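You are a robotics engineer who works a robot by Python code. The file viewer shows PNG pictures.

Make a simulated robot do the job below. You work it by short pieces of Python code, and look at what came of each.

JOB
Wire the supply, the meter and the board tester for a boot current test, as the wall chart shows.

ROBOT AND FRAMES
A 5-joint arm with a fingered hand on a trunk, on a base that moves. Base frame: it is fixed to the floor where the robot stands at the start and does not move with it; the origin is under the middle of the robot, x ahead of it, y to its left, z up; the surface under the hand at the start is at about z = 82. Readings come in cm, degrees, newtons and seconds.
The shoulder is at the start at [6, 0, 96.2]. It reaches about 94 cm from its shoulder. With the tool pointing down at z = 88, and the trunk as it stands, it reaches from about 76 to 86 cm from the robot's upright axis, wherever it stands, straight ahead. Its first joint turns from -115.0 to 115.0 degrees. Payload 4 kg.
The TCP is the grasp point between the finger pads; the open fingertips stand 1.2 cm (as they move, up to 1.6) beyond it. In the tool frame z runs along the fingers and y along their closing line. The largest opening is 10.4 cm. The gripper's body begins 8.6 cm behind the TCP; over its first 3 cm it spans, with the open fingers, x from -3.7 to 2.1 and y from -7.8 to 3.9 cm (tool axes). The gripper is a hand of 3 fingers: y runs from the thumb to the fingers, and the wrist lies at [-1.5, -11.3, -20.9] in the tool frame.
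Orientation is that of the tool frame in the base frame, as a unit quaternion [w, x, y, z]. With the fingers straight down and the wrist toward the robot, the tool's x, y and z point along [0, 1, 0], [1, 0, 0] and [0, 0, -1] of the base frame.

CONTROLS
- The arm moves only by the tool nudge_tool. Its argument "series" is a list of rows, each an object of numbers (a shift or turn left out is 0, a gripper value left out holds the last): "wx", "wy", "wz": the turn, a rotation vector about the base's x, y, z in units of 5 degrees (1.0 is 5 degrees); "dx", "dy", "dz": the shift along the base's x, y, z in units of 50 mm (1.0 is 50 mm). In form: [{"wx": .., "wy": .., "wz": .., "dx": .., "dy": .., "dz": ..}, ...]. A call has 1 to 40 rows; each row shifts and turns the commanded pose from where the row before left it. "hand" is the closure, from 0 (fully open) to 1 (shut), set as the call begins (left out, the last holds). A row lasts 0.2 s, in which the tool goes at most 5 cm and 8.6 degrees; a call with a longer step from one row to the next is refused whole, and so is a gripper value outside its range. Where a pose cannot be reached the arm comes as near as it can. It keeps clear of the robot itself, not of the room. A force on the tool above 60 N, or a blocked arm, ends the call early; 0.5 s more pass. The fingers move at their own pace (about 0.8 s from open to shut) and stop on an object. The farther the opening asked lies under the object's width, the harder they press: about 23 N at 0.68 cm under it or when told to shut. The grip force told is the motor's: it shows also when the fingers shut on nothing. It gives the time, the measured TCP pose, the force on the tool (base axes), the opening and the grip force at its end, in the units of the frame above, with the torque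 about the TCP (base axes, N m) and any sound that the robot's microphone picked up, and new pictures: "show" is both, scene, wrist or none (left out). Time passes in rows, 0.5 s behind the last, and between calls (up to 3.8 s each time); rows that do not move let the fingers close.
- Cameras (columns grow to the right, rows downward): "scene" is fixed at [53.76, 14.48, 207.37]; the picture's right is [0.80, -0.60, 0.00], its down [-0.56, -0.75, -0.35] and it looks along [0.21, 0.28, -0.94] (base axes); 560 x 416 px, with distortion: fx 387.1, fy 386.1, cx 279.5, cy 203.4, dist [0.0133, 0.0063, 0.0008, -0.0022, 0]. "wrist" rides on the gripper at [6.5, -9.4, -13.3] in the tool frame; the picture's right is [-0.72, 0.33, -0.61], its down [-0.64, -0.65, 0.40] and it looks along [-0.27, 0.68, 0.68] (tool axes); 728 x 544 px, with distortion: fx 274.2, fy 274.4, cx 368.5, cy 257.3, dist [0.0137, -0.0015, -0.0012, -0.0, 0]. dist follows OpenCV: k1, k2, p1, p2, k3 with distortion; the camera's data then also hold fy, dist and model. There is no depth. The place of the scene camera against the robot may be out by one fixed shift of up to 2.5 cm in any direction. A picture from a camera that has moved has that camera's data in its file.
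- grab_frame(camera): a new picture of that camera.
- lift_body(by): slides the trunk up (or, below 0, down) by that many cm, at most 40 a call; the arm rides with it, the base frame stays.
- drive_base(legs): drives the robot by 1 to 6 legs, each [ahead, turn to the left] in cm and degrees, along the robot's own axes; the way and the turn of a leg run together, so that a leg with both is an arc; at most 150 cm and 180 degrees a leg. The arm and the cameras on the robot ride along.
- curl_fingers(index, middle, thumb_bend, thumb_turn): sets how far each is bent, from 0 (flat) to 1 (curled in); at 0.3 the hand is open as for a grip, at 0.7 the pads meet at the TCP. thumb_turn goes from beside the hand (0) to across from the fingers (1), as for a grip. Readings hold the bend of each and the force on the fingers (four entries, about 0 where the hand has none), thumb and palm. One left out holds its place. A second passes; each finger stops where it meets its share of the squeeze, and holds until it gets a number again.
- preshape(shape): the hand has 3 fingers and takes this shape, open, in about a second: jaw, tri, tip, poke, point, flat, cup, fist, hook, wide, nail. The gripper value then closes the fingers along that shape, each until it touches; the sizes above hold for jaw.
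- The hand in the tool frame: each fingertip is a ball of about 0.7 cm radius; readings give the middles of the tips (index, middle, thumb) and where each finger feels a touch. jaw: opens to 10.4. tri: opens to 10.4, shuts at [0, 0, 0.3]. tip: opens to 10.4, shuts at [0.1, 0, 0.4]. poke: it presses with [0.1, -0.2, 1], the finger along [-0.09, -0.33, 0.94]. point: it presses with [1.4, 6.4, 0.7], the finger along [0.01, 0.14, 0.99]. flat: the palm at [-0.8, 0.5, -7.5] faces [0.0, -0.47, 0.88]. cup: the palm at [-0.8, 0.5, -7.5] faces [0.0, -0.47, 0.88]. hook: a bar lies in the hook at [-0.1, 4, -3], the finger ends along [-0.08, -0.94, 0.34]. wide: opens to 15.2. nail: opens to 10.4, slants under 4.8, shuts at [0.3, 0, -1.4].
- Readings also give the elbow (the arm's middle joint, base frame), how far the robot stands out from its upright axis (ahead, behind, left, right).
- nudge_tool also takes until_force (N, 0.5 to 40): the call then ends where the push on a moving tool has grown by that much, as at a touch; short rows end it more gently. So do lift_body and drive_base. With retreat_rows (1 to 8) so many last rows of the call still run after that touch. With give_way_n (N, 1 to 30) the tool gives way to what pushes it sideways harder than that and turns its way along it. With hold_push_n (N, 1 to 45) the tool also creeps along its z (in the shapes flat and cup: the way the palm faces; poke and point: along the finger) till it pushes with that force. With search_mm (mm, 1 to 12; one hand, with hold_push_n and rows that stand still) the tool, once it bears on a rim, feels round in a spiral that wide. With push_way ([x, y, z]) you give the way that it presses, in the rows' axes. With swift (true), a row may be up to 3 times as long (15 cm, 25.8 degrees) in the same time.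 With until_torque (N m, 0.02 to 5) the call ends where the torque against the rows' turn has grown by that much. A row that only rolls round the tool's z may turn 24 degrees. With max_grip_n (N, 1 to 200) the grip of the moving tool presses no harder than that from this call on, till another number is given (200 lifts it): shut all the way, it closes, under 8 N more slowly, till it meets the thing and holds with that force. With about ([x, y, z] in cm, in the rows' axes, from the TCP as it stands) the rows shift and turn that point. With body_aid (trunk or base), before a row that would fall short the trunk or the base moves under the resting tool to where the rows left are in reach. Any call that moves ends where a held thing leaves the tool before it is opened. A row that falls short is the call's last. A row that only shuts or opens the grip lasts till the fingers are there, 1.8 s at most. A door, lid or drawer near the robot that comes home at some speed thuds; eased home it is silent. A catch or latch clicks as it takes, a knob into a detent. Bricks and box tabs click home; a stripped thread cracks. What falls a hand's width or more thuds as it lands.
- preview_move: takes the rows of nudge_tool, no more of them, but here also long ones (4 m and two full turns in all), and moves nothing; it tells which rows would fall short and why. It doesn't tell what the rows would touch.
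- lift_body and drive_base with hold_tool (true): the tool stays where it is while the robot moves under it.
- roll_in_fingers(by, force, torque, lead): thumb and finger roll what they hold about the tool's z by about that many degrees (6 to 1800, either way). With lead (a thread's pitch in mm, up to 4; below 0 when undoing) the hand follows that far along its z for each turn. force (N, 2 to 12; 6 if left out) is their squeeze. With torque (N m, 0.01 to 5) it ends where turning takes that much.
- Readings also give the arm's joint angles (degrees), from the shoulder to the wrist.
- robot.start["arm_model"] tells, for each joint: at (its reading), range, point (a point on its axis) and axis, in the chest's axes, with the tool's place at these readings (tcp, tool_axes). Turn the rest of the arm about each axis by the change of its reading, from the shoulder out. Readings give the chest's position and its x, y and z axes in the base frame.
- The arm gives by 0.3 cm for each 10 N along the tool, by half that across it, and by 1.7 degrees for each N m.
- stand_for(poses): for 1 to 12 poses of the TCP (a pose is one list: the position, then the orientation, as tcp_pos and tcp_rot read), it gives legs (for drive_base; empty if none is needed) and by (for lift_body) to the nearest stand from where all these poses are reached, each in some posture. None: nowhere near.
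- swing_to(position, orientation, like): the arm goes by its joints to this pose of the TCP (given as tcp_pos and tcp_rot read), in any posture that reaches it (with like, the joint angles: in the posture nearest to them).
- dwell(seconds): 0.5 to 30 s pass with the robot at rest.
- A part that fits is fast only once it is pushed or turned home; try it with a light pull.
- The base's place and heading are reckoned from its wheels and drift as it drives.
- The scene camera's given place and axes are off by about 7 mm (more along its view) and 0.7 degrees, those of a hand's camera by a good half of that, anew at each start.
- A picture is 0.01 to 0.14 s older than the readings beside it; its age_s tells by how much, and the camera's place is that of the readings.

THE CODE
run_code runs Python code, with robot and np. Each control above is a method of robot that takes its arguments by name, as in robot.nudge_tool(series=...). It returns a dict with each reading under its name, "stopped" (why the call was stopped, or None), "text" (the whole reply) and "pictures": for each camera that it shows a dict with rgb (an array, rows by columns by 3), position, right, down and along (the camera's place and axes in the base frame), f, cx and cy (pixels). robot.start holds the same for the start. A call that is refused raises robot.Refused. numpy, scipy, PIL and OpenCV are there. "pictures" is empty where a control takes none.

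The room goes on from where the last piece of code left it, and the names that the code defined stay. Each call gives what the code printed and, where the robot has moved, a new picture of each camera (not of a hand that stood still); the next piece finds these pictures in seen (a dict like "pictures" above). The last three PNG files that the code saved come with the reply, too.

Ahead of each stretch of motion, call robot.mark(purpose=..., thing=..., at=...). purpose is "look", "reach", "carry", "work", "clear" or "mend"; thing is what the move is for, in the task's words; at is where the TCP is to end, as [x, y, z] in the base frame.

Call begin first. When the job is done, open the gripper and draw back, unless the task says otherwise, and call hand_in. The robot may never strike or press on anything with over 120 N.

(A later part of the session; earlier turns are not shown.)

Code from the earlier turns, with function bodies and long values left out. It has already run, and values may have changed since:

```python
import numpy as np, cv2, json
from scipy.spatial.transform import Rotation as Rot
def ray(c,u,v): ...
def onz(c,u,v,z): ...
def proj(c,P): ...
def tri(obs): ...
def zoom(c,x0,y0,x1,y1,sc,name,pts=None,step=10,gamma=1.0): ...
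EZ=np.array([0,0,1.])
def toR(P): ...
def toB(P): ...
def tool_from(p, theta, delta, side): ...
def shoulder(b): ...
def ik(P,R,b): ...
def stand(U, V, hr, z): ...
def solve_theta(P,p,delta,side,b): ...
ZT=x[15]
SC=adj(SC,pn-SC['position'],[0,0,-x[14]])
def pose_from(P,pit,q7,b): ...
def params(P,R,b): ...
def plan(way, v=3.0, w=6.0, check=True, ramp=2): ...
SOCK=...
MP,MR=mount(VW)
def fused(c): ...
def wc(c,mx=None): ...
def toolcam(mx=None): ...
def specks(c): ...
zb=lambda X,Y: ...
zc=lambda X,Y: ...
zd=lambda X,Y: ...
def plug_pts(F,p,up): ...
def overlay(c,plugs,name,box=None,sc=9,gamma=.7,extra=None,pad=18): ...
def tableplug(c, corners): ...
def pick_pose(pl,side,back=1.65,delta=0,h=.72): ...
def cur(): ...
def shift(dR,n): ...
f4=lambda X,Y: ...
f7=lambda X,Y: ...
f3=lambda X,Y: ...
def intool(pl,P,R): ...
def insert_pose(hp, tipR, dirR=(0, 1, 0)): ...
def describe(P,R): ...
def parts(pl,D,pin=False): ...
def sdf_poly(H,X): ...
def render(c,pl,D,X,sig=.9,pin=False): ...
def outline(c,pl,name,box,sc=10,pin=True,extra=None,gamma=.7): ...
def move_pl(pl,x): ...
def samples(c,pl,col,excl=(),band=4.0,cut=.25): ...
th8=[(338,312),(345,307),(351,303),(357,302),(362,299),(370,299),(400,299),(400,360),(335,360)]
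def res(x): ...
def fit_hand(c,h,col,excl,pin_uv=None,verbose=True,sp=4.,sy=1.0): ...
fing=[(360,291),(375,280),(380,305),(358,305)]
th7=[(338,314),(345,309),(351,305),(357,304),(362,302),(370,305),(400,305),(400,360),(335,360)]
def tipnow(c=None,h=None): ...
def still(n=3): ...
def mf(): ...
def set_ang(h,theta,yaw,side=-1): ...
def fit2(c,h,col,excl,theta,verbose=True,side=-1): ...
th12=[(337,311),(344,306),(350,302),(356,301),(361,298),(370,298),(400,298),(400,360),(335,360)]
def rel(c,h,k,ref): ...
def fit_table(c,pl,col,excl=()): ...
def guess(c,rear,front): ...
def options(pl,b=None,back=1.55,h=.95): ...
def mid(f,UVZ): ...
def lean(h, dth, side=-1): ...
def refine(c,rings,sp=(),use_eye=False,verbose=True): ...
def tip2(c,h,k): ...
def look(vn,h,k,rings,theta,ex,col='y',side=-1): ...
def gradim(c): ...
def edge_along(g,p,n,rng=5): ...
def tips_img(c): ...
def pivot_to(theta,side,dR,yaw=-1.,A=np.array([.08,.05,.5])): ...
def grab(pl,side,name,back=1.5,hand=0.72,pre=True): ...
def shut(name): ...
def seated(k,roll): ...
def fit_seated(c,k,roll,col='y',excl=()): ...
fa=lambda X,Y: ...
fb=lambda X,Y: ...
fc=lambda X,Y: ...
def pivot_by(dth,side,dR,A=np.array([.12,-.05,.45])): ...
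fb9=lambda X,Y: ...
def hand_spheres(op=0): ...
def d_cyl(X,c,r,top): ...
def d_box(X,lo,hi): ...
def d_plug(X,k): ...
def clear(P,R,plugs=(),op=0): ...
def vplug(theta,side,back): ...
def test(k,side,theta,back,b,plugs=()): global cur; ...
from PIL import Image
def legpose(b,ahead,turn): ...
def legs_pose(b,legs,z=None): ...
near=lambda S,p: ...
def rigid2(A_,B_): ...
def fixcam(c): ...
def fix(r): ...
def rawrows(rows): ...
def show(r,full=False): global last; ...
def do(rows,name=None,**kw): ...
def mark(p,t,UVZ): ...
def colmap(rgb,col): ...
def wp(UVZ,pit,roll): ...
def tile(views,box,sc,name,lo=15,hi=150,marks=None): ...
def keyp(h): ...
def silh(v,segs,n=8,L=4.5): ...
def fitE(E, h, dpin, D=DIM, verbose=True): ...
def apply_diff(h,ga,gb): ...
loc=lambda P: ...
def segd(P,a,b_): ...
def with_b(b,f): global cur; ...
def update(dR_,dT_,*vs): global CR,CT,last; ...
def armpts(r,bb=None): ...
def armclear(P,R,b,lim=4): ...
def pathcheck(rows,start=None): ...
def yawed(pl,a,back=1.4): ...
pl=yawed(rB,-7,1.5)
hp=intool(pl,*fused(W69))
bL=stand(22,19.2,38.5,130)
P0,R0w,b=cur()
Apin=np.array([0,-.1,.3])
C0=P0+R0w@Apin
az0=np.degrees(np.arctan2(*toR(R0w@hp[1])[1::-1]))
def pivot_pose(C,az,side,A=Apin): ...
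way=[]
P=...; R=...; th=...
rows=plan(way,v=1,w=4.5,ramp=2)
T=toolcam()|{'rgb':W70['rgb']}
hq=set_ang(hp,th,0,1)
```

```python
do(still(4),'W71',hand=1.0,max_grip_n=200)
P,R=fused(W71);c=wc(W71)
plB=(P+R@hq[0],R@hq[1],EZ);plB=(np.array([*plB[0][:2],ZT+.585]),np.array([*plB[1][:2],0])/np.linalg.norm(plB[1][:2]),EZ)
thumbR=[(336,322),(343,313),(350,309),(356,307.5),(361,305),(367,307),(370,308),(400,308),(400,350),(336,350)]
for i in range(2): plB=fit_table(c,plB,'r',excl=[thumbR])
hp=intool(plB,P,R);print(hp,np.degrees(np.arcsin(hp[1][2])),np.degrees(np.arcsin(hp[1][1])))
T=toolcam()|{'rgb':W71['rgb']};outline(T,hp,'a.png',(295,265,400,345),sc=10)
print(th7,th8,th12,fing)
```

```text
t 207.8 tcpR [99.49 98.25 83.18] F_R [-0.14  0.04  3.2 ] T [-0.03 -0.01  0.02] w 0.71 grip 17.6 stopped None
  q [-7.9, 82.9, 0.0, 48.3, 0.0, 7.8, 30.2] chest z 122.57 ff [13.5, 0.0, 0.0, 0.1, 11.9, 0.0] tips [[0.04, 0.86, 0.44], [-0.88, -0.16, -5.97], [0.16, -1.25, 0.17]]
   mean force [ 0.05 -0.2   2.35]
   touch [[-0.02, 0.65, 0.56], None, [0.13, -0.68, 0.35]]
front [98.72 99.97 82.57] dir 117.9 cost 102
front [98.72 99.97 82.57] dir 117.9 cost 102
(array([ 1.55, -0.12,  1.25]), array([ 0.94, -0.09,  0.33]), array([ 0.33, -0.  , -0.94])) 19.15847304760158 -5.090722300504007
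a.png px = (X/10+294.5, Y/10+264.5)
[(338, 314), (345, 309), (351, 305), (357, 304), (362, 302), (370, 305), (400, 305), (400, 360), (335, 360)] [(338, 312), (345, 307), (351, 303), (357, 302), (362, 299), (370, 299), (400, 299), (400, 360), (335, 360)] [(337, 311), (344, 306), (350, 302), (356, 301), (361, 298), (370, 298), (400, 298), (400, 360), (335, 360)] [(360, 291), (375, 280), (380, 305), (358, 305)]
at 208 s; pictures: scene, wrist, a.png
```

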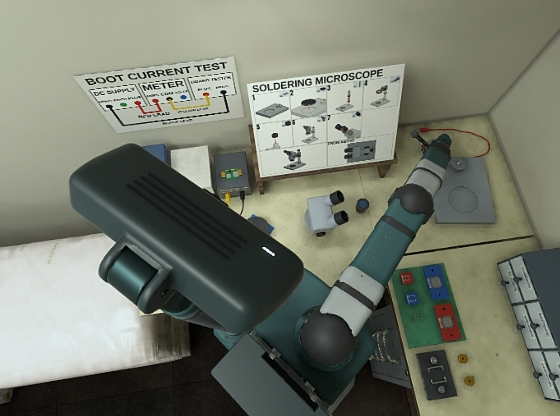

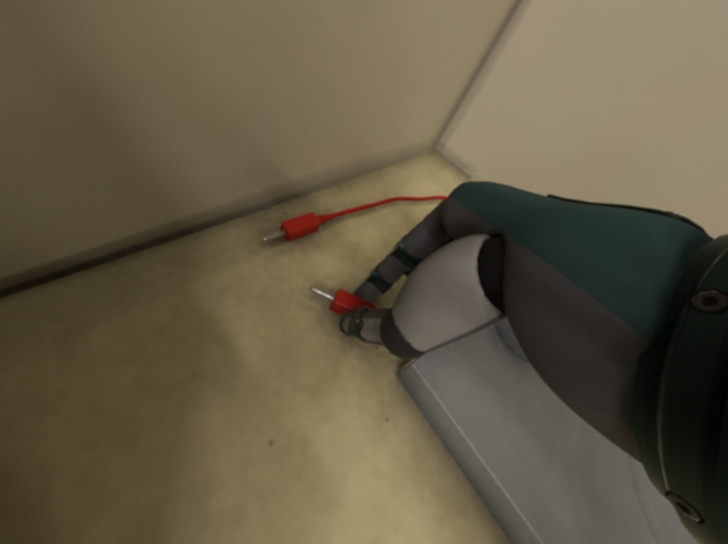

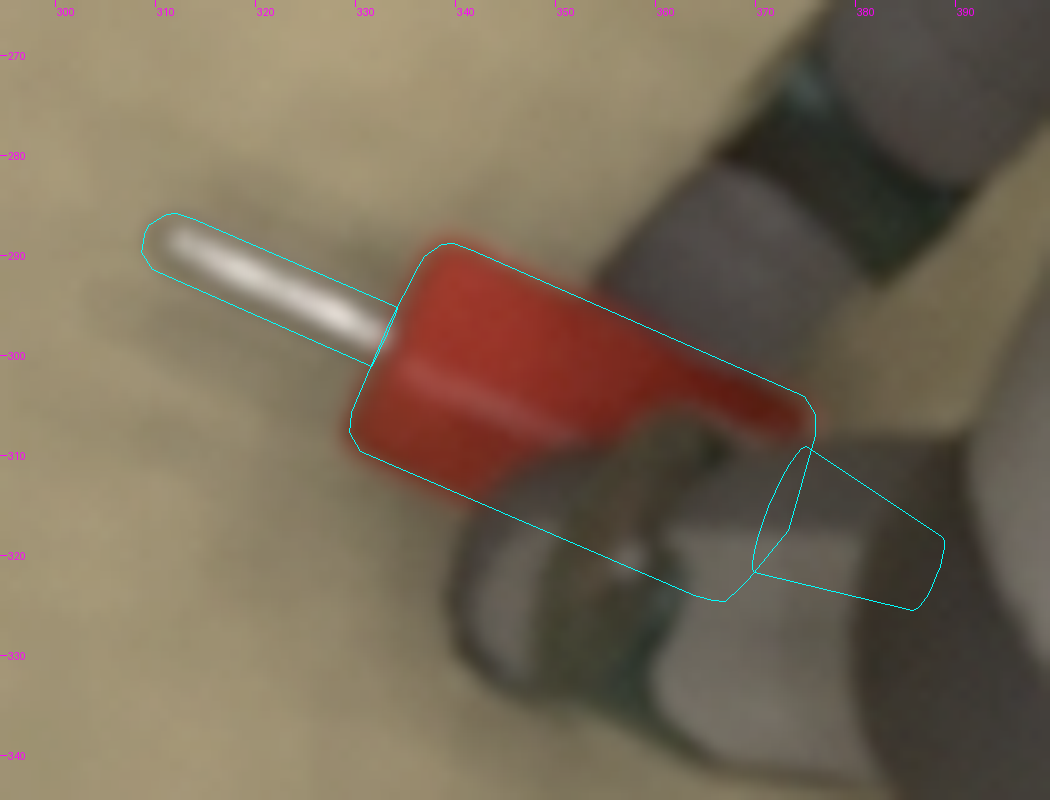

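```python
hpB=hp;p0=params(*cur());print(p0)
way=[wp(toR(p0[:3])+[0,0,1.8],p0[3],p0[4]),wp([100.3,98.8,94],135,35),wp([101,100.5,111],120,58),wp([101.5,102.5,129],104,78),wp([101.2,102.5,141],98,85)]
for w_ in way:
    R=pose_from(w_[:3],w_[3],w_[4],b);p=toR(R@hp[1]);print(toR(w_[:3]),'pin az %.0f el %.0f'%(np.degrees(np.arctan2(p[1],p[0])),np.degrees(np.arcsin(p[2]))),'cam',toR(w_[:3]+R@MP).round())
rows=plan(way,v=2.4,w=5,ramp=3);pathcheck(rows)
do(rows,'W72')
T=toolcam()|{'rgb':W72['rgb']};outline(T,hp,'a.png',(295,265,400,345),sc=10)
```

```text
[134.47  38.38  83.22 139.05  30.17]
[99.52 98.24 85.02] pin az 118 el -0 cam [ 90.  96. 100.]
[100.3  98.8  94. ] pin az 114 el 4 cam [ 91.  96. 108.]
[101.  100.5 111. ] pin az 101 el 28 cam [ 91.  94. 124.]
[101.5 102.5 129. ] pin az 95 el 52 cam [ 91.  93. 139.]
[101.2 102.5 141. ] pin az 94 el 61 cam [ 91.  91. 150.]
rows 28 qmin [ -8.74  34.99   0.    49.18   0.   -11.74  30.17  59.08] qmax [-7.59 81.96  0.   76.66  0.    8.13 84.99 66.22]
clear {'fore-post': (2.9, 0), 'wrist-plate': (4.0, 0), 'hand-plate': (1.2, 0)}
t 213.9 tcpR [101.17 102.56 141.08] F_R [ 0.16  0.54 -0.9 ] T [ 0.02  0.03 -0.04] w 0.65 grip 10.7 stopped None
  q [-8.7, 35.0, 0.0, 69.2, 0.0, -6.3, 84.7] chest z 122.57 ff [9.1, 0.0, 0.0, 0.1, 9.2, 0.0] tips [[0.21, 0.92, 0.48], [-0.88, -0.16, -5.97], [0.04, -1.17, 0.32]]
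   touch [[0.18, 0.45, 0.42], None, [0.07, -0.77, 0.33]]
a.png px = (X/10+294.5, Y/10+264.5)
at 214 s; pictures: scene, wrist, a.png
```

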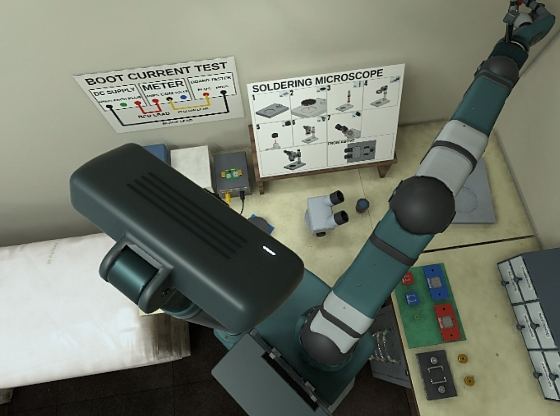

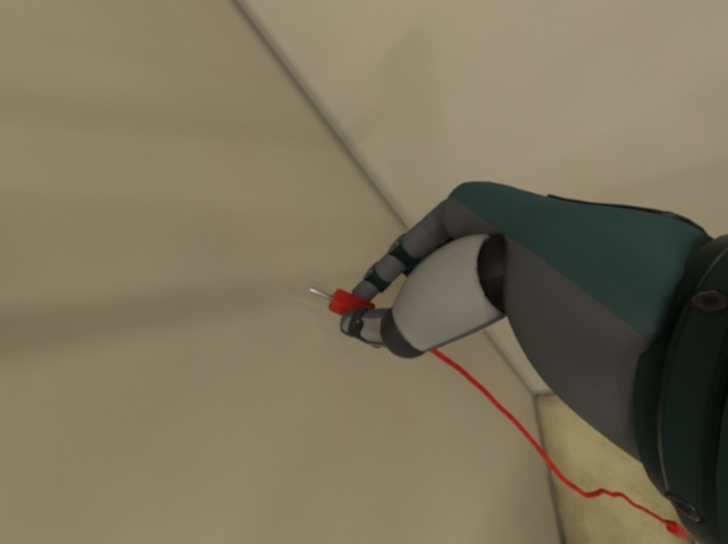

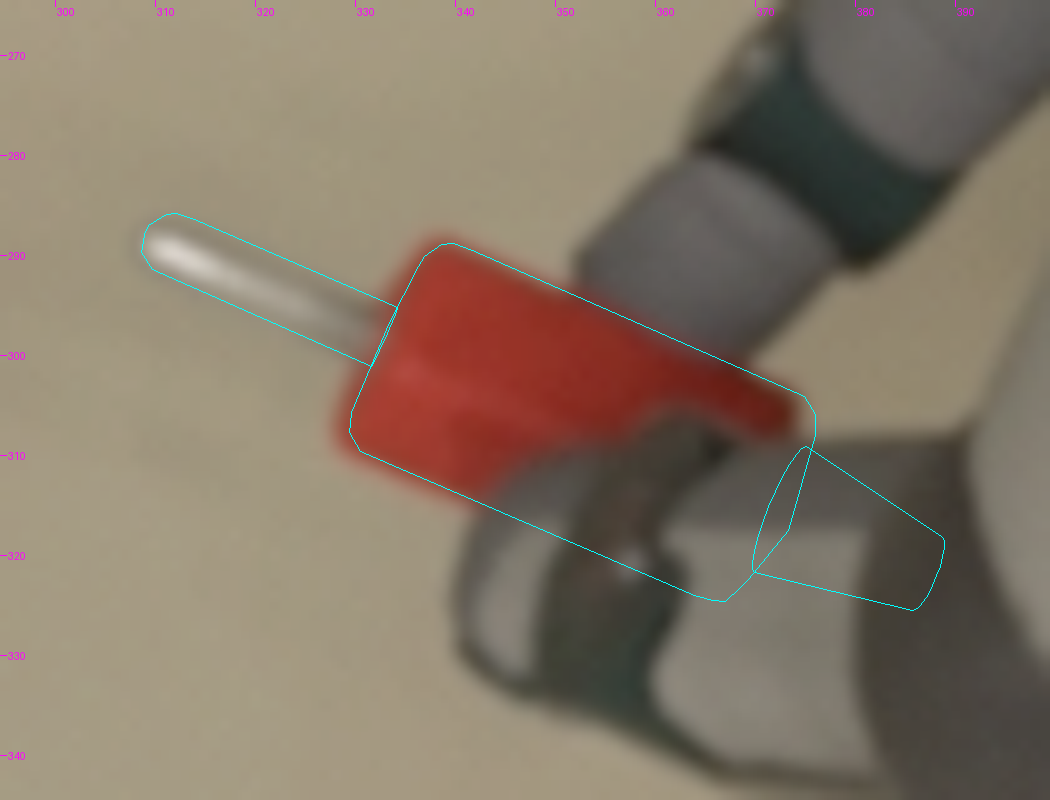

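```python
c=wc(W72);o,d=ray(c,676,528);P=cur()[0];t=((P-o)[:2]@d[:2])/(d[:2]@d[:2]);print('lower plug',toR(o+t*d),[toR(onz(c,676,528,z)) for z in(85,88,92)])
way=[wp([100.3,96,151],98,85),wp([96,81,156.5],100,85),wp([84,67,155],104,85)]
rows=plan(way,v=2.0,w=5,ramp=6);pathcheck(rows)
do(rows,'W73')
```

```text
lower plug [102.75  93.88  97.69] [array([105.72,  94.41,  85.  ]), array([105.02,  94.29,  88.  ]), array([104.08,  94.12,  92.  ])]
rows 30 qmin [ -8.7  -30.93   0.    68.83   0.    -5.97  84.73  42.48] qmax [  6.14  34.74   0.   117.36   0.    17.59  84.99  61.48]
clear {}
t 223.1 tcpR [ 89.88  72.45 155.87] F_R [-0.55  0.38 -0.7 ] T [ 0.03 -0.01  0.02] w 0.66 grip 9.8 stopped None
  q [4.6, -17.7, 0.0, 107.9, 0.0, 11.8, 85.3] chest z 122.57 ff [9.5, 0.0, 0.2, 0.0, 9.6, 0.0] tips [[0.19, 0.86, 0.42], [-0.88, -0.16, -5.97], [0.19, -1.25, 0.22]]
   touch [[0.11, 0.5, 0.46], None, [0.14, -0.68, 0.32]]
   out of reach, approached as far as the arm can row 24 (row 24: joint 2 at its end (1 is at the shoulder); short by 2.2 cm and 1.0 degrees)
at 223 s; pictures: scene, wrist
```

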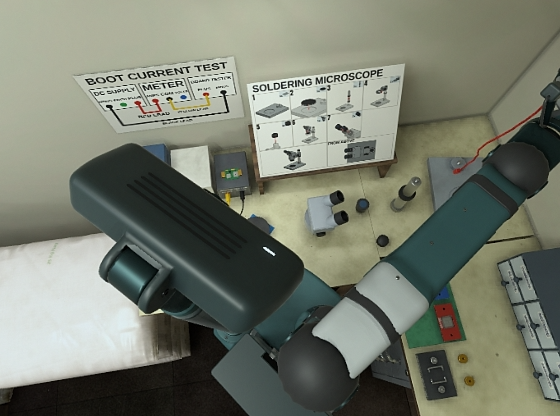

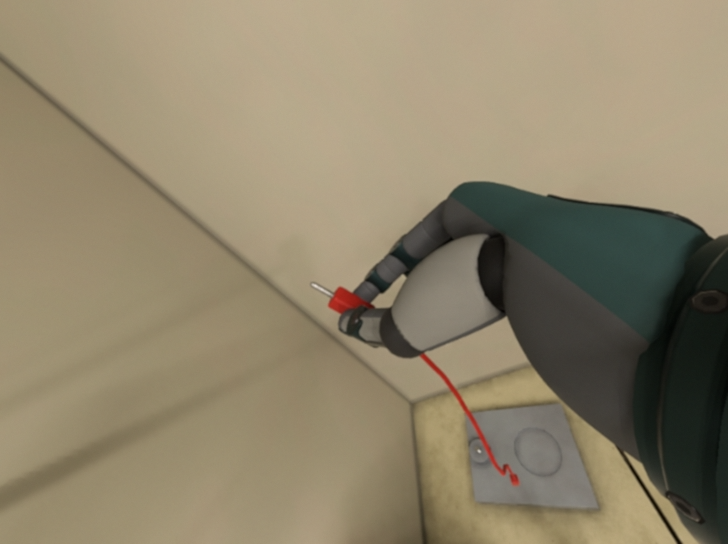

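```python
RNG=np.array([[-112,112],[-18,155],[-1,1],[2,147],[-1,1],[-115,115],[-172,172]])
def okrows(rows,start=None,m=1.5):
    P,R,b=start or cur();bad=[]
    for i,w_ in enumerate(rows):
        P=P+5*np.array([w_.get(k,0) for k in('dx','dy','dz')]);R=Rot.from_rotvec(np.radians(5*np.array([w_.get(k,0) for k in('wx','wy','wz')]))).as_matrix()@R
        k=ik(P,R,b);q=k['q']
        if any(q[j]<RNG[j,0]+m or q[j]>RNG[j,1]-m for j in(0,1,3,5,6)) or k['D']>69.2: bad.append(i)
    if bad: print('BAD rows',bad)
    return not bad and len(rows)<=40
sc2=dict(SC);sc2['rgb']=seen['scene']['rgb'];zoom(sc2,430,100,560,200,8,'a.png')
zoom(W73,440,400,560,520,7,'b.png')
print([toR(x) if i==0 else x for i,x in enumerate(tri([(wc(W73),514.5,480),(SC,457,168)]))])
```

```text
a.png px = (X/8+429.5, Y/8+99.5)
b.png px = (X/7+439.5, Y/7+399.5)
[array([ 94.1 ,  78.46, 107.8 ]), array([0.27, 0.27])]
at 223 s; pictures: a.png, b.png
```

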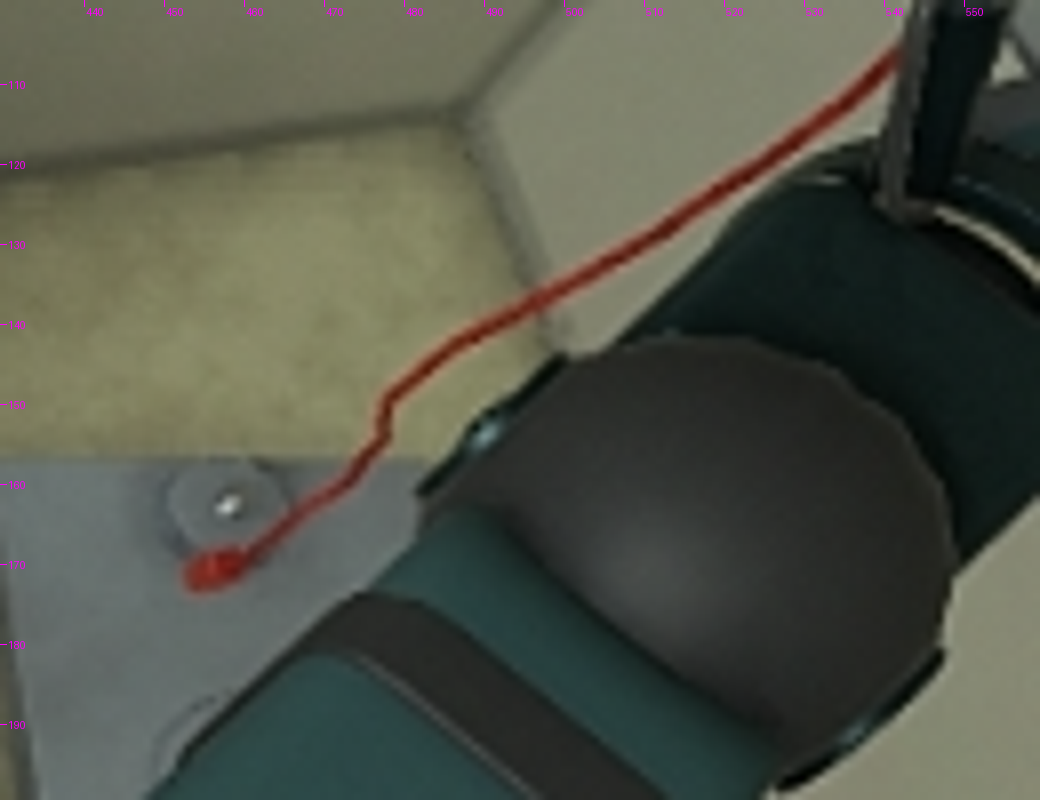

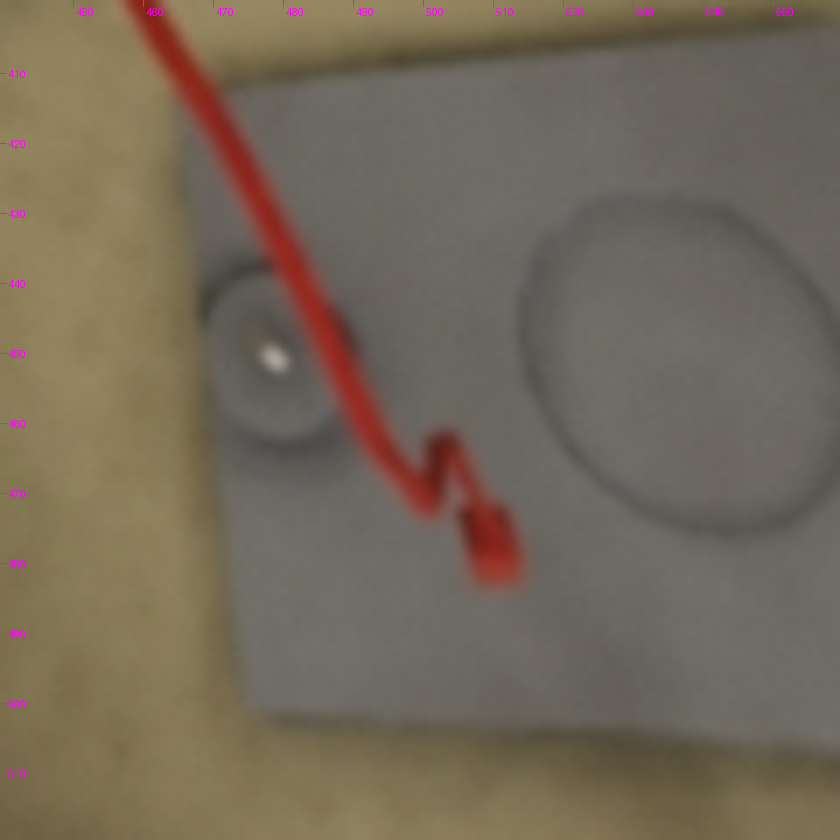

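```python
r=fix(robot.drive_base(legs=[[-23,0]]));show(r)
r=fix(robot.lift_body(by=14,hold_tool=True));show(r)
b=cur()[2];print(toR([b[0],b[1],0]),b[2]+28.7,toR(shoulder(b)),params(*cur()))
```

```text
t 229.2 tcpR [ 71.48  57.85 156.02] F_R [-1.02  0.58  0.1 ] T [-0.02 -0.   -0.02] w 0.67 grip 10.3 stopped None
  q [4.5, -17.7, 0.0, 107.9, 0.0, 11.9, 85.3] chest z 122.51 ff [9.6, 0.0, 0.0, 0.0, 9.6, 0.0] tips [[0.19, 0.86, 0.42], [-0.88, -0.16, -5.97], [0.1, -1.18, 0.33]]
   touch [[0.02, 0.53, 0.44], None, [0.09, -0.73, 0.33]]
t 230.5 tcpR [ 71.71  57.99 155.79] F_R [ 0.36 -0.03 -1.3 ] T [-0.02 -0.02 -0.02] w 0.67 grip 10.2 stopped None
  q [4.5, -17.7, 0.0, 112.0, 0.0, 7.9, 85.3] chest z 124.97 ff [9.6, 0.0, 0.0, 0.0, 9.6, 0.1] tips [[0.19, 0.86, 0.42], [-0.88, -0.16, -5.97], [0.1, -1.18, 0.33]]
   touch [[0.04, 0.47, 0.42], None, [0.07, -0.77, 0.28]]
   out of reach, approached as far as the arm can row 1
[25.7  22.17  0.  ] 38.33 [ 30.41  25.89 124.97] [ 90.73  16.46 155.76 102.19  85.29]
at 231 s; pictures: scene, wrist
```

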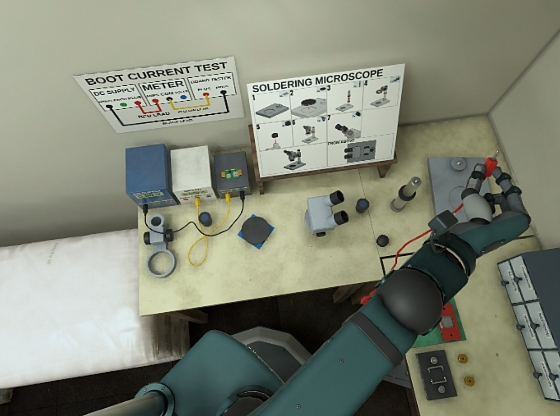

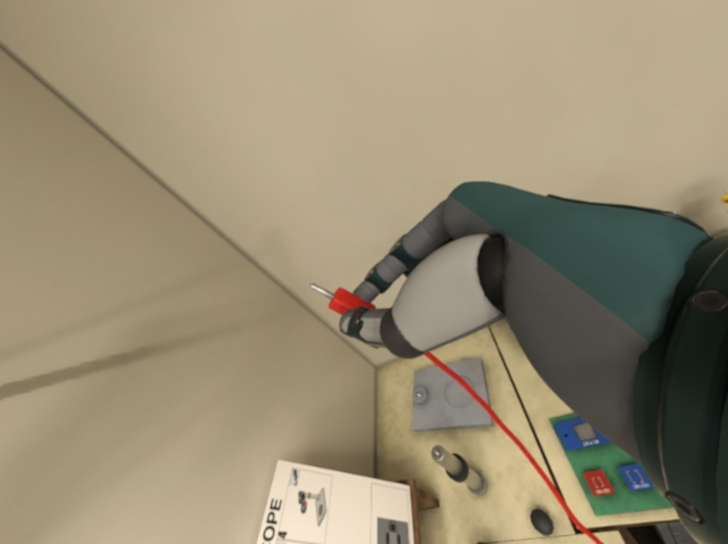

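```python
def redblob(rgb,box):
    f=np.asarray(rgb).astype(float)[box[1]:box[3],box[0]:box[2]];m=((f[...,0]-np.maximum(f[...,1],f[...,2]))>45).astype('float32')
    g=cv2.GaussianBlur(m,(0,0),2.0);v,u=np.unravel_index(g.argmax(),g.shape);return (int(u+box[0]),int(v+box[1])),round(float(g.max()),2)
ims=[]
for i in range(6):
    r=fix(robot.dwell(seconds=.5));last=r
    g=robot.grab_frame(camera='scene')['pictures']['scene']['rgb'];ims.append(np.asarray(g)[180:340,330:470]);print(r['time_s'])
Image.fromarray(np.vstack([np.hstack(ims[:3]),np.hstack(ims[3:])])).resize((1260,960),Image.BICUBIC).save('a.png')
print(proj(SC,toB([71.7,58,106])))
```

```text
235.0
235.7
236.4
237.1
237.7
238.2
[[396.09 251.92]]
at 238 s; pictures: scene, wrist, a.png
```

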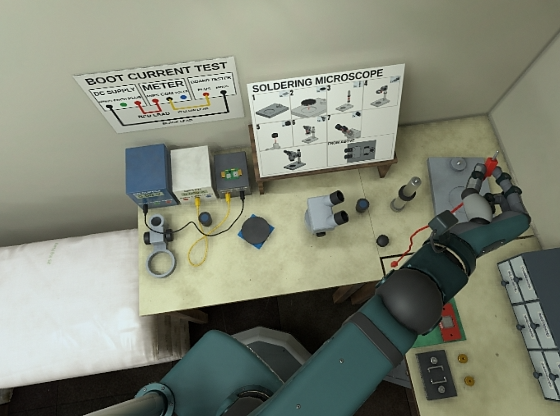

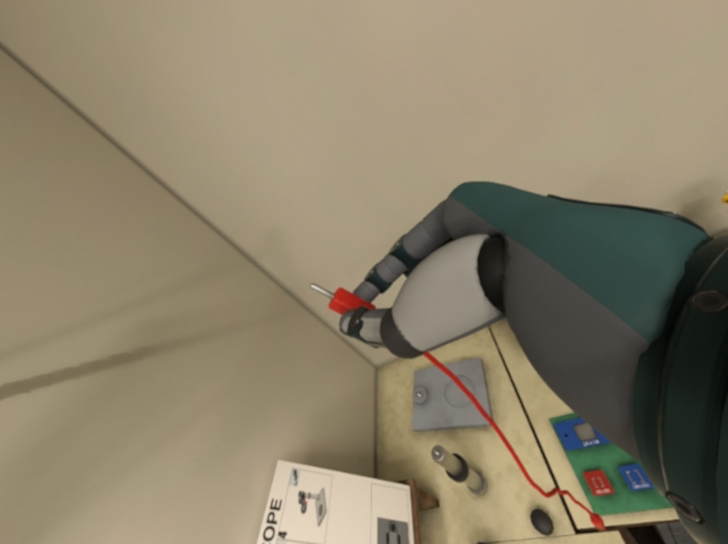

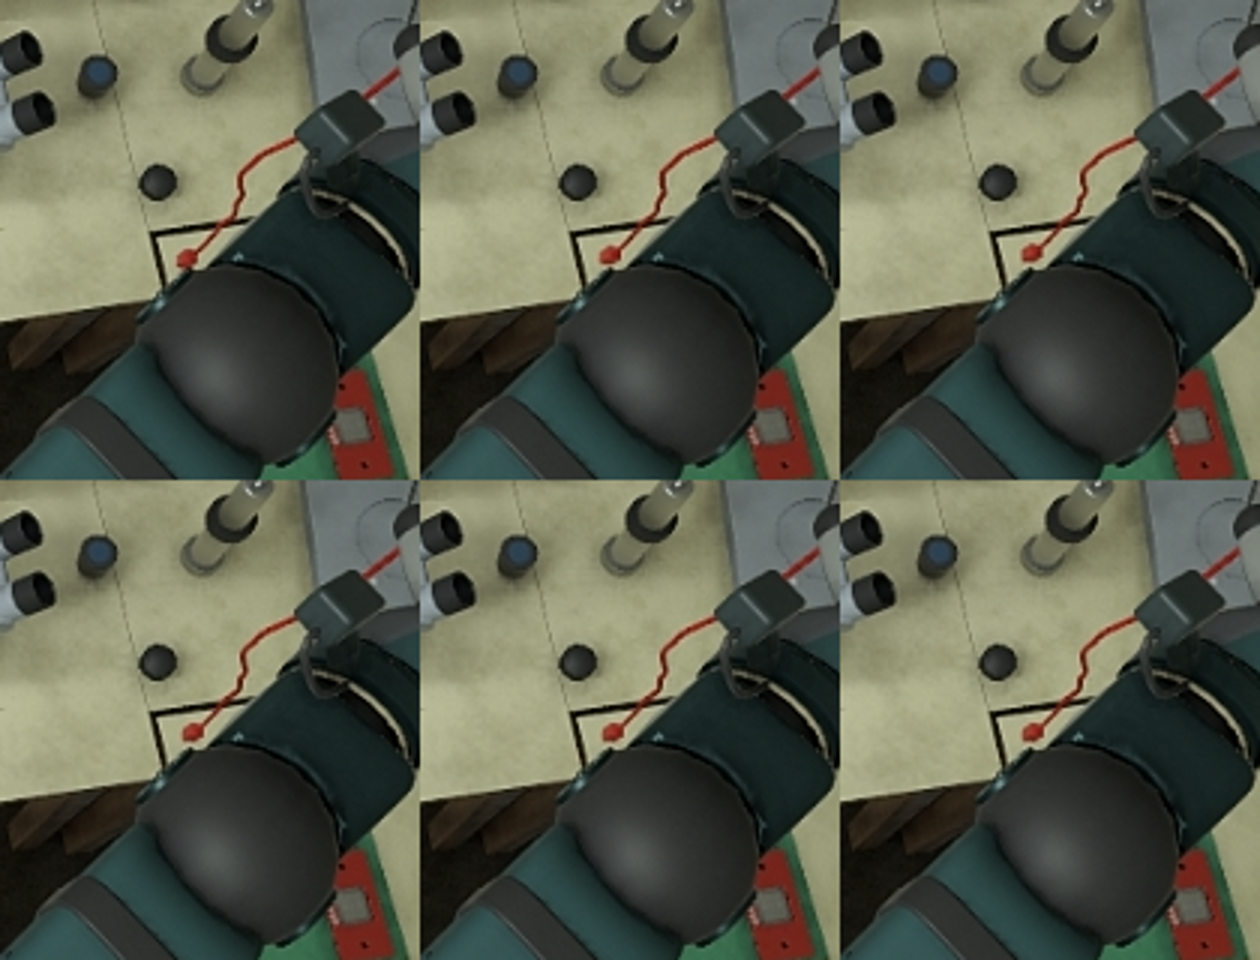

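```python
W74=fixcam(robot.grab_frame(camera='wrist')['pictures']['wrist']);W74['r']=last;c=wc(W74)
zoom(W74,400,340,680,544,4,'a.png',step=20)
X,e_=tri([(c,597,521),(SC,394.3,264)]);print(toR(X),e_,toR(X-cur()[0]))
print([ (toR(onz(c,*pw,z)-onz(SC,*ps,z)))[:2] for pw,ps,z in[((414.5,429.5),(428.3,157.1),84),((492.5,424.5),(436.5,221.7),84),((482,358),(495.7,221.5),84),((549.5,419),(443.1,262.2),82.2)]])
outline(toolcam()|{'rgb':W74['rgb']},hp,'b.png',(295,265,400,345),sc=10)
b=cur()[2]
way=[wp([63,70,155],106,85),wp([50,76,152.5],110,85),wp([47.5,75.5,142],116,85)]
rows=plan(way,v=1.8,w=5,ramp=6);print(okrows(rows))
```

```text
a.png px = (X/4+399.5, Y/4+339.5)
[ 71.55  55.56 102.35] [0.03 0.03] [ -0.15  -2.44 -53.47]
[array([ 0.08, -0.91]), array([ 0.12, -0.3 ]), array([-0.35, -0.81]), array([ 0.03, -0.35])]
b.png px = (X/10+294.5, Y/10+264.5)
rows 29 qmin [-28.69 -17.6    0.   106.     0.     7.69  84.99  40.38] qmax [  4.16 -12.31   0.   121.65   0.    15.05  85.27  47.75]
BAD rows [0, 1, 2, 3, 4]
False
at 238 s; pictures: a.png, b.png
```

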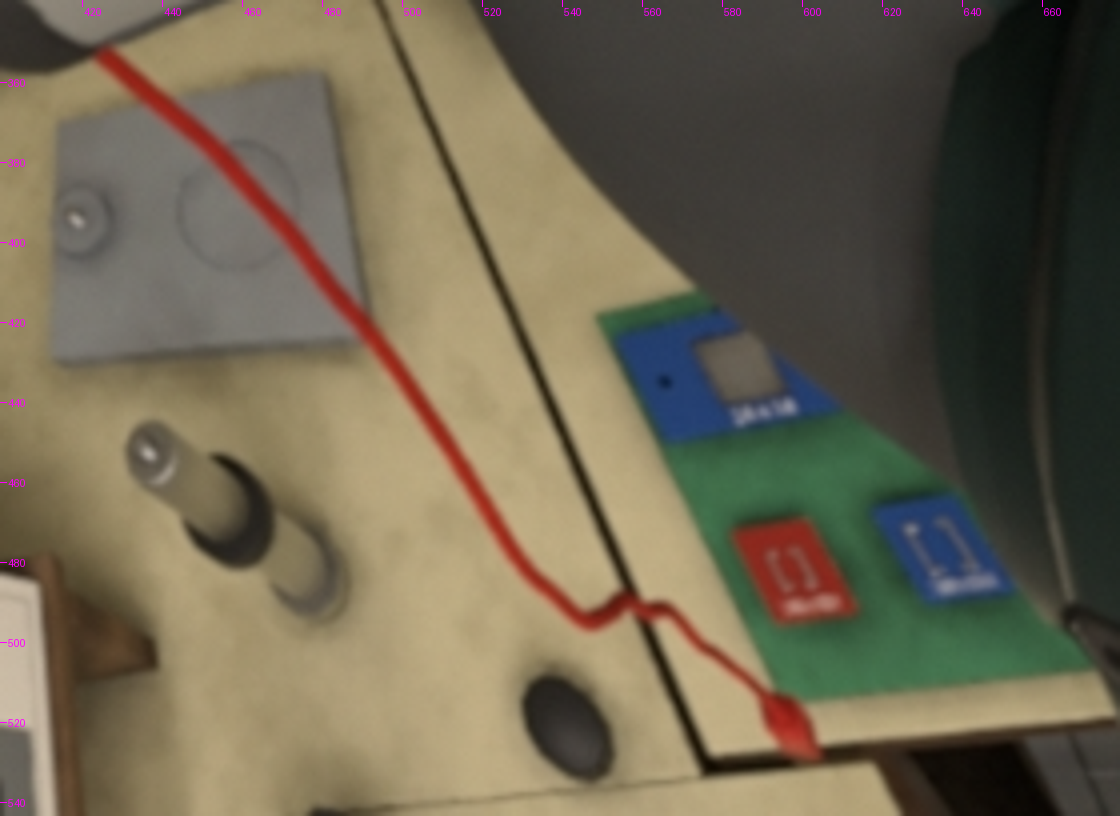

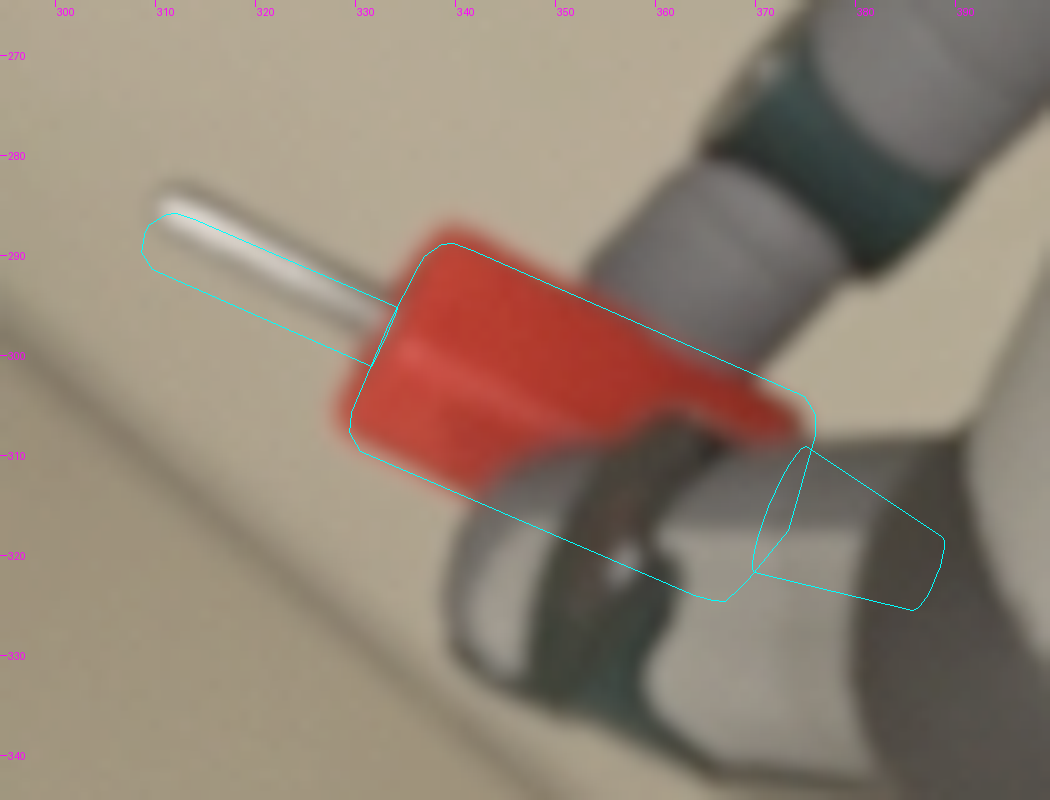

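```python
way=[wp([69,66,157.5],104,85),wp([57,75.5,158.5],107,85),wp([46.5,78.5,157],110,85),wp([45,77.5,149],114,85)]
rows=plan(way,v=1.6,w=5,ramp=6)
if okrows(rows,m=.3):
    do(rows,'W75')
```

```text
rows 34 qmin [-32.01 -17.48   0.    97.06   0.     8.12  84.99  45.22] qmax [  4.22  -9.59   0.   111.56   0.    22.01  85.27  51.57]
t 245.4 tcpR [ 45.09  77.57 149.04] F_R [-0.34 -1.45  0.9 ] T [ 0.01 -0.02  0.01] w 0.67 grip 10.0 stopped None
  q [-31.9, -13.2, 0.0, 111.4, 0.0, 15.7, 85.0] chest z 124.97 ff [9.6, 0.0, 0.0, 0.0, 9.6, 0.0] tips [[0.19, 0.86, 0.42], [-0.88, -0.16, -5.97], [0.1, -1.18, 0.33]]
   touch [[0.1, 0.45, 0.41], None, [0.1, -0.73, 0.31]]
at 245 s; pictures: scene, wrist
```

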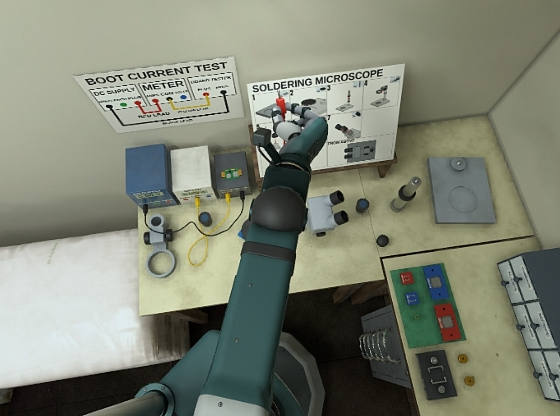

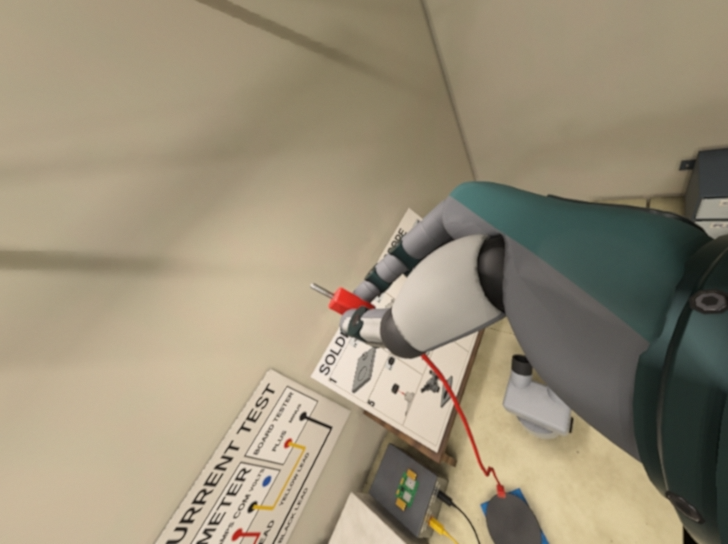

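```python
W76=fixcam(robot.grab_frame(camera='wrist')['pictures']['wrist']);W76['r']=last
for v in(W75,W76):
    uv,_=redblob(v['rgb'],(470,478,540,520));print(uv,toR(onz(wc(v),*uv,95.6)))
zoom(W76,420,380,600,544,6,'a.png',step=20,pts=proj(wc(W76),[toB(SOCK['tM']),toB(SOCK['tP']),toB([45,73,82]),toB([45,77.5,82])]))
```

```text
(499, 493) [39.07 77.83 95.6 ]
(470, 478) [38.57 82.75 95.6 ]
a.png px = (X/6+419.5, Y/6+379.5)
at 249 s; pictures: a.png
```

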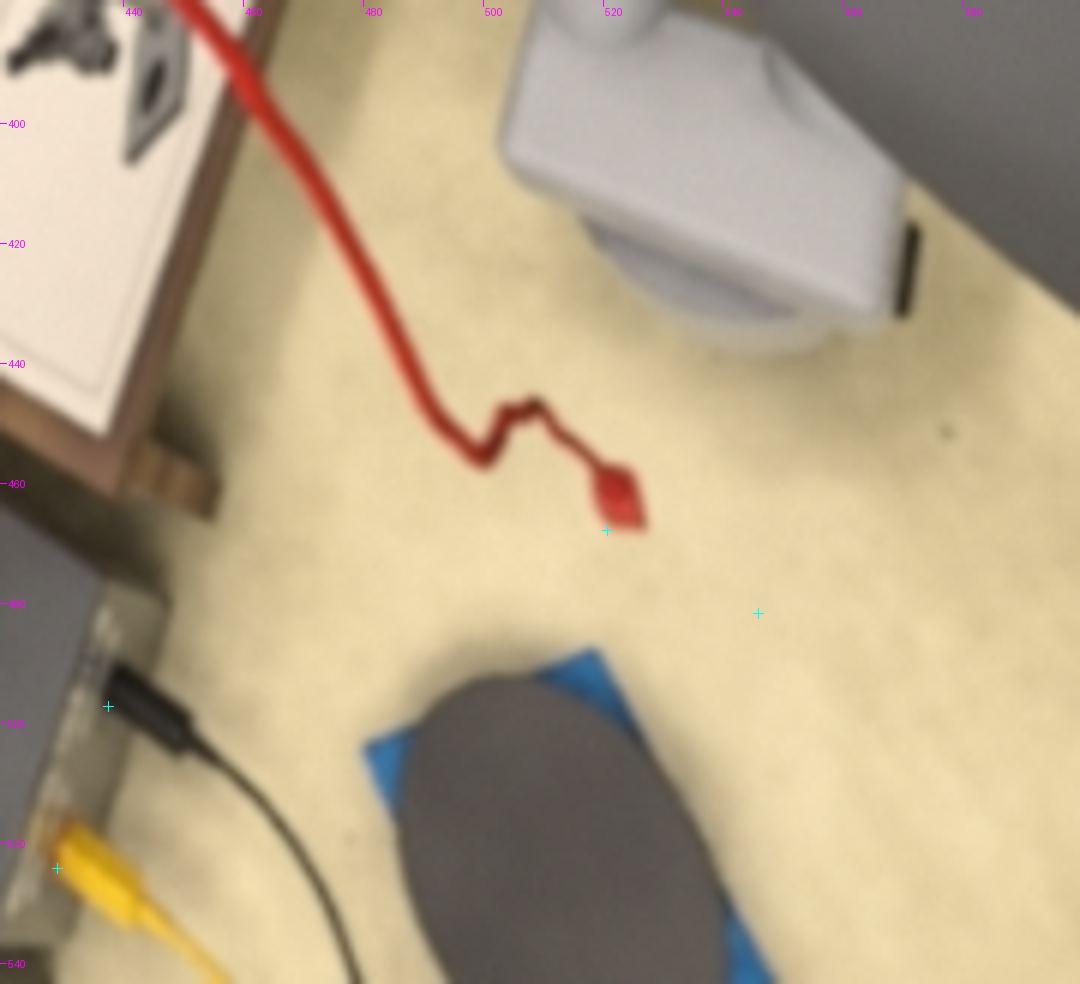

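```python
print(toR(onz(wc(W76),522.5,462,95.6)))
hp=set_ang(hpB,18,-1.5,1)
Ph,Rh=insert_pose(hp,SOCK['sP']+[.6,-3.2,5]);describe(Ph,Rh);e=params(Ph,Rh,b);print(e)
way=[wp([47.3,75,140],121,85),wp([43,71.5,132.5],134,86),wp([36.5,67,124],150,90),wp([28,65,114.5],160,95),wp([17.5,69,103.5],163,102),wp([10,77,96.5],162,107),e]
rows=plan(way,v=2.3,w=4,ramp=3)
if okrows(rows,m=.5):
    do(rows,'W77')
```

```text
[45.22 75.5  95.6 ]
tcp [ 8.23 83.35 91.65] y dip 43.4 q [-70.75  55.33   0.    91.12   0.    19.41 121.9 ] D 53.9 cam [ 11.29  85.6  108.74]
[ 47.24  69.16  91.65 165.86 121.9 ]
rows 39 qmin [-70.86 -14.1    0.    91.11   0.     8.98  84.97  31.18] qmax [-28.62  55.33   0.   139.28   0.    28.69 121.89  53.94]
t 258.8 tcpR [ 8.37 83.19 91.76] F_R [-0.95  0.28 -0.6 ] T [ 0.   -0.01 -0.01] w 0.62 grip 9.6 stopped None
  q [-70.7, 55.3, 0.0, 91.3, 0.0, 19.4, 121.8] chest z 124.97 ff [9.7, 0.0, 0.0, 0.0, 9.6, 0.1] tips [[0.04, 0.98, 0.43], [-0.88, -0.16, -5.97], [-0.03, -1.22, 0.31]]
   touch [[0.14, 0.53, 0.4], None, [0.04, -0.68, 0.31]]
at 259 s; pictures: scene, wrist
```

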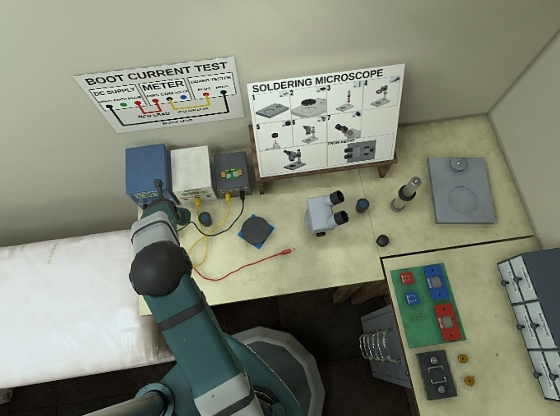

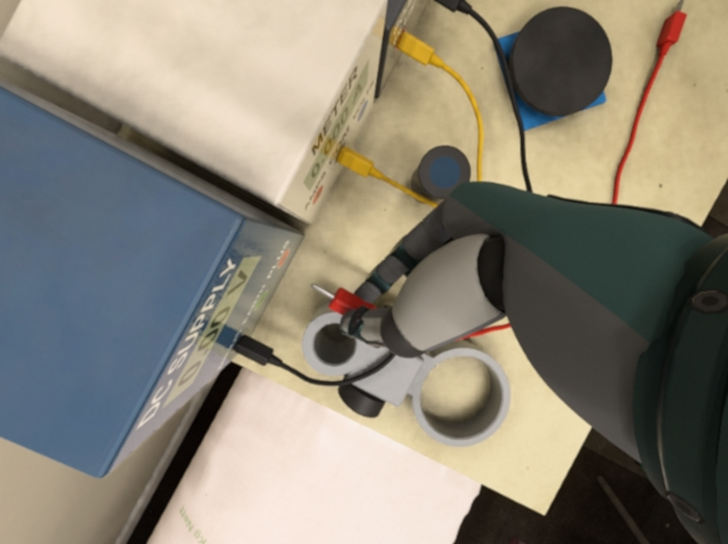

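```python
c=wc(W77)
zoom(c,200,130,400,380,5,'a.png',pts=proj(c,[toB(SOCK[k]) for k in SOCK]),gamma=.7)
S7=specks(W77);print([(np.round(t[0]).astype(int).tolist(),np.round(t[1][:2],2).tolist()) for t in S7 if t[0][0]>380 or t[0][1]<330])
outline(toolcam()|{'rgb':W77['rgb']},hpB,'b.png',(295,265,400,345),sc=10)
```

```text
a.png px = (X/5+199.5, Y/5+129.5)
[([452, 32], [33.88, 86.81]), ([430, 62], [30.4, 87.3]), ([438, 66], [30.48, 86.49]), ([482, 68], [32.46, 82.69]), ([450, 73], [30.5, 85.14]), ([422, 77], [28.81, 87.3]), ([458, 80], [30.3, 84.16]), ([694, 85], [41.81, 63.02]), ([469, 97], [29.46, 82.44]), ([478, 100], [29.67, 81.49]), ([445, 105], [27.59, 84.13]), ([372, 112], [23.52, 89.94]), ([476, 115], [28.33, 80.99]), ([368, 120], [22.7, 89.92]), ([478, 127], [27.42, 80.25]), ([479, 136], [26.7, 79.78]), ([356, 142], [20.31, 89.94]), ([478, 150], [25.49, 79.19]), ([494, 161], [25.36, 77.26]), ([523, 161], [26.77, 74.69]), ([370, 162], [19.33, 87.88]), ([524, 168], [26.23, 74.27]), ([344, 169], [17.52, 89.76]), ([377, 170], [18.97, 86.92]), ([357, 174], [17.73, 88.48]), ([369, 174], [18.32, 87.42]), ([648, 175], [31.82, 62.62]), ([660, 185], [31.54, 61.02]), ([385, 209], [16.02, 84.52]), ([286, 304], [3.51, 88.6]), ([458, 358], [6.51, 71.01]), ([466, 358], [6.92, 70.29]), ([419, 371], [3.58, 73.9]), ([426, 376], [3.45, 73.05]), ([414, 379], [2.65, 73.97]), ([412, 385], [2.04, 73.88]), ([394, 404], [-0.42, 74.57]), ([527, 468], [-0.12, 59.17])]
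b.png px = (X/10+294.5, Y/10+264.5)
at 259 s; pictures: a.png, b.png
```

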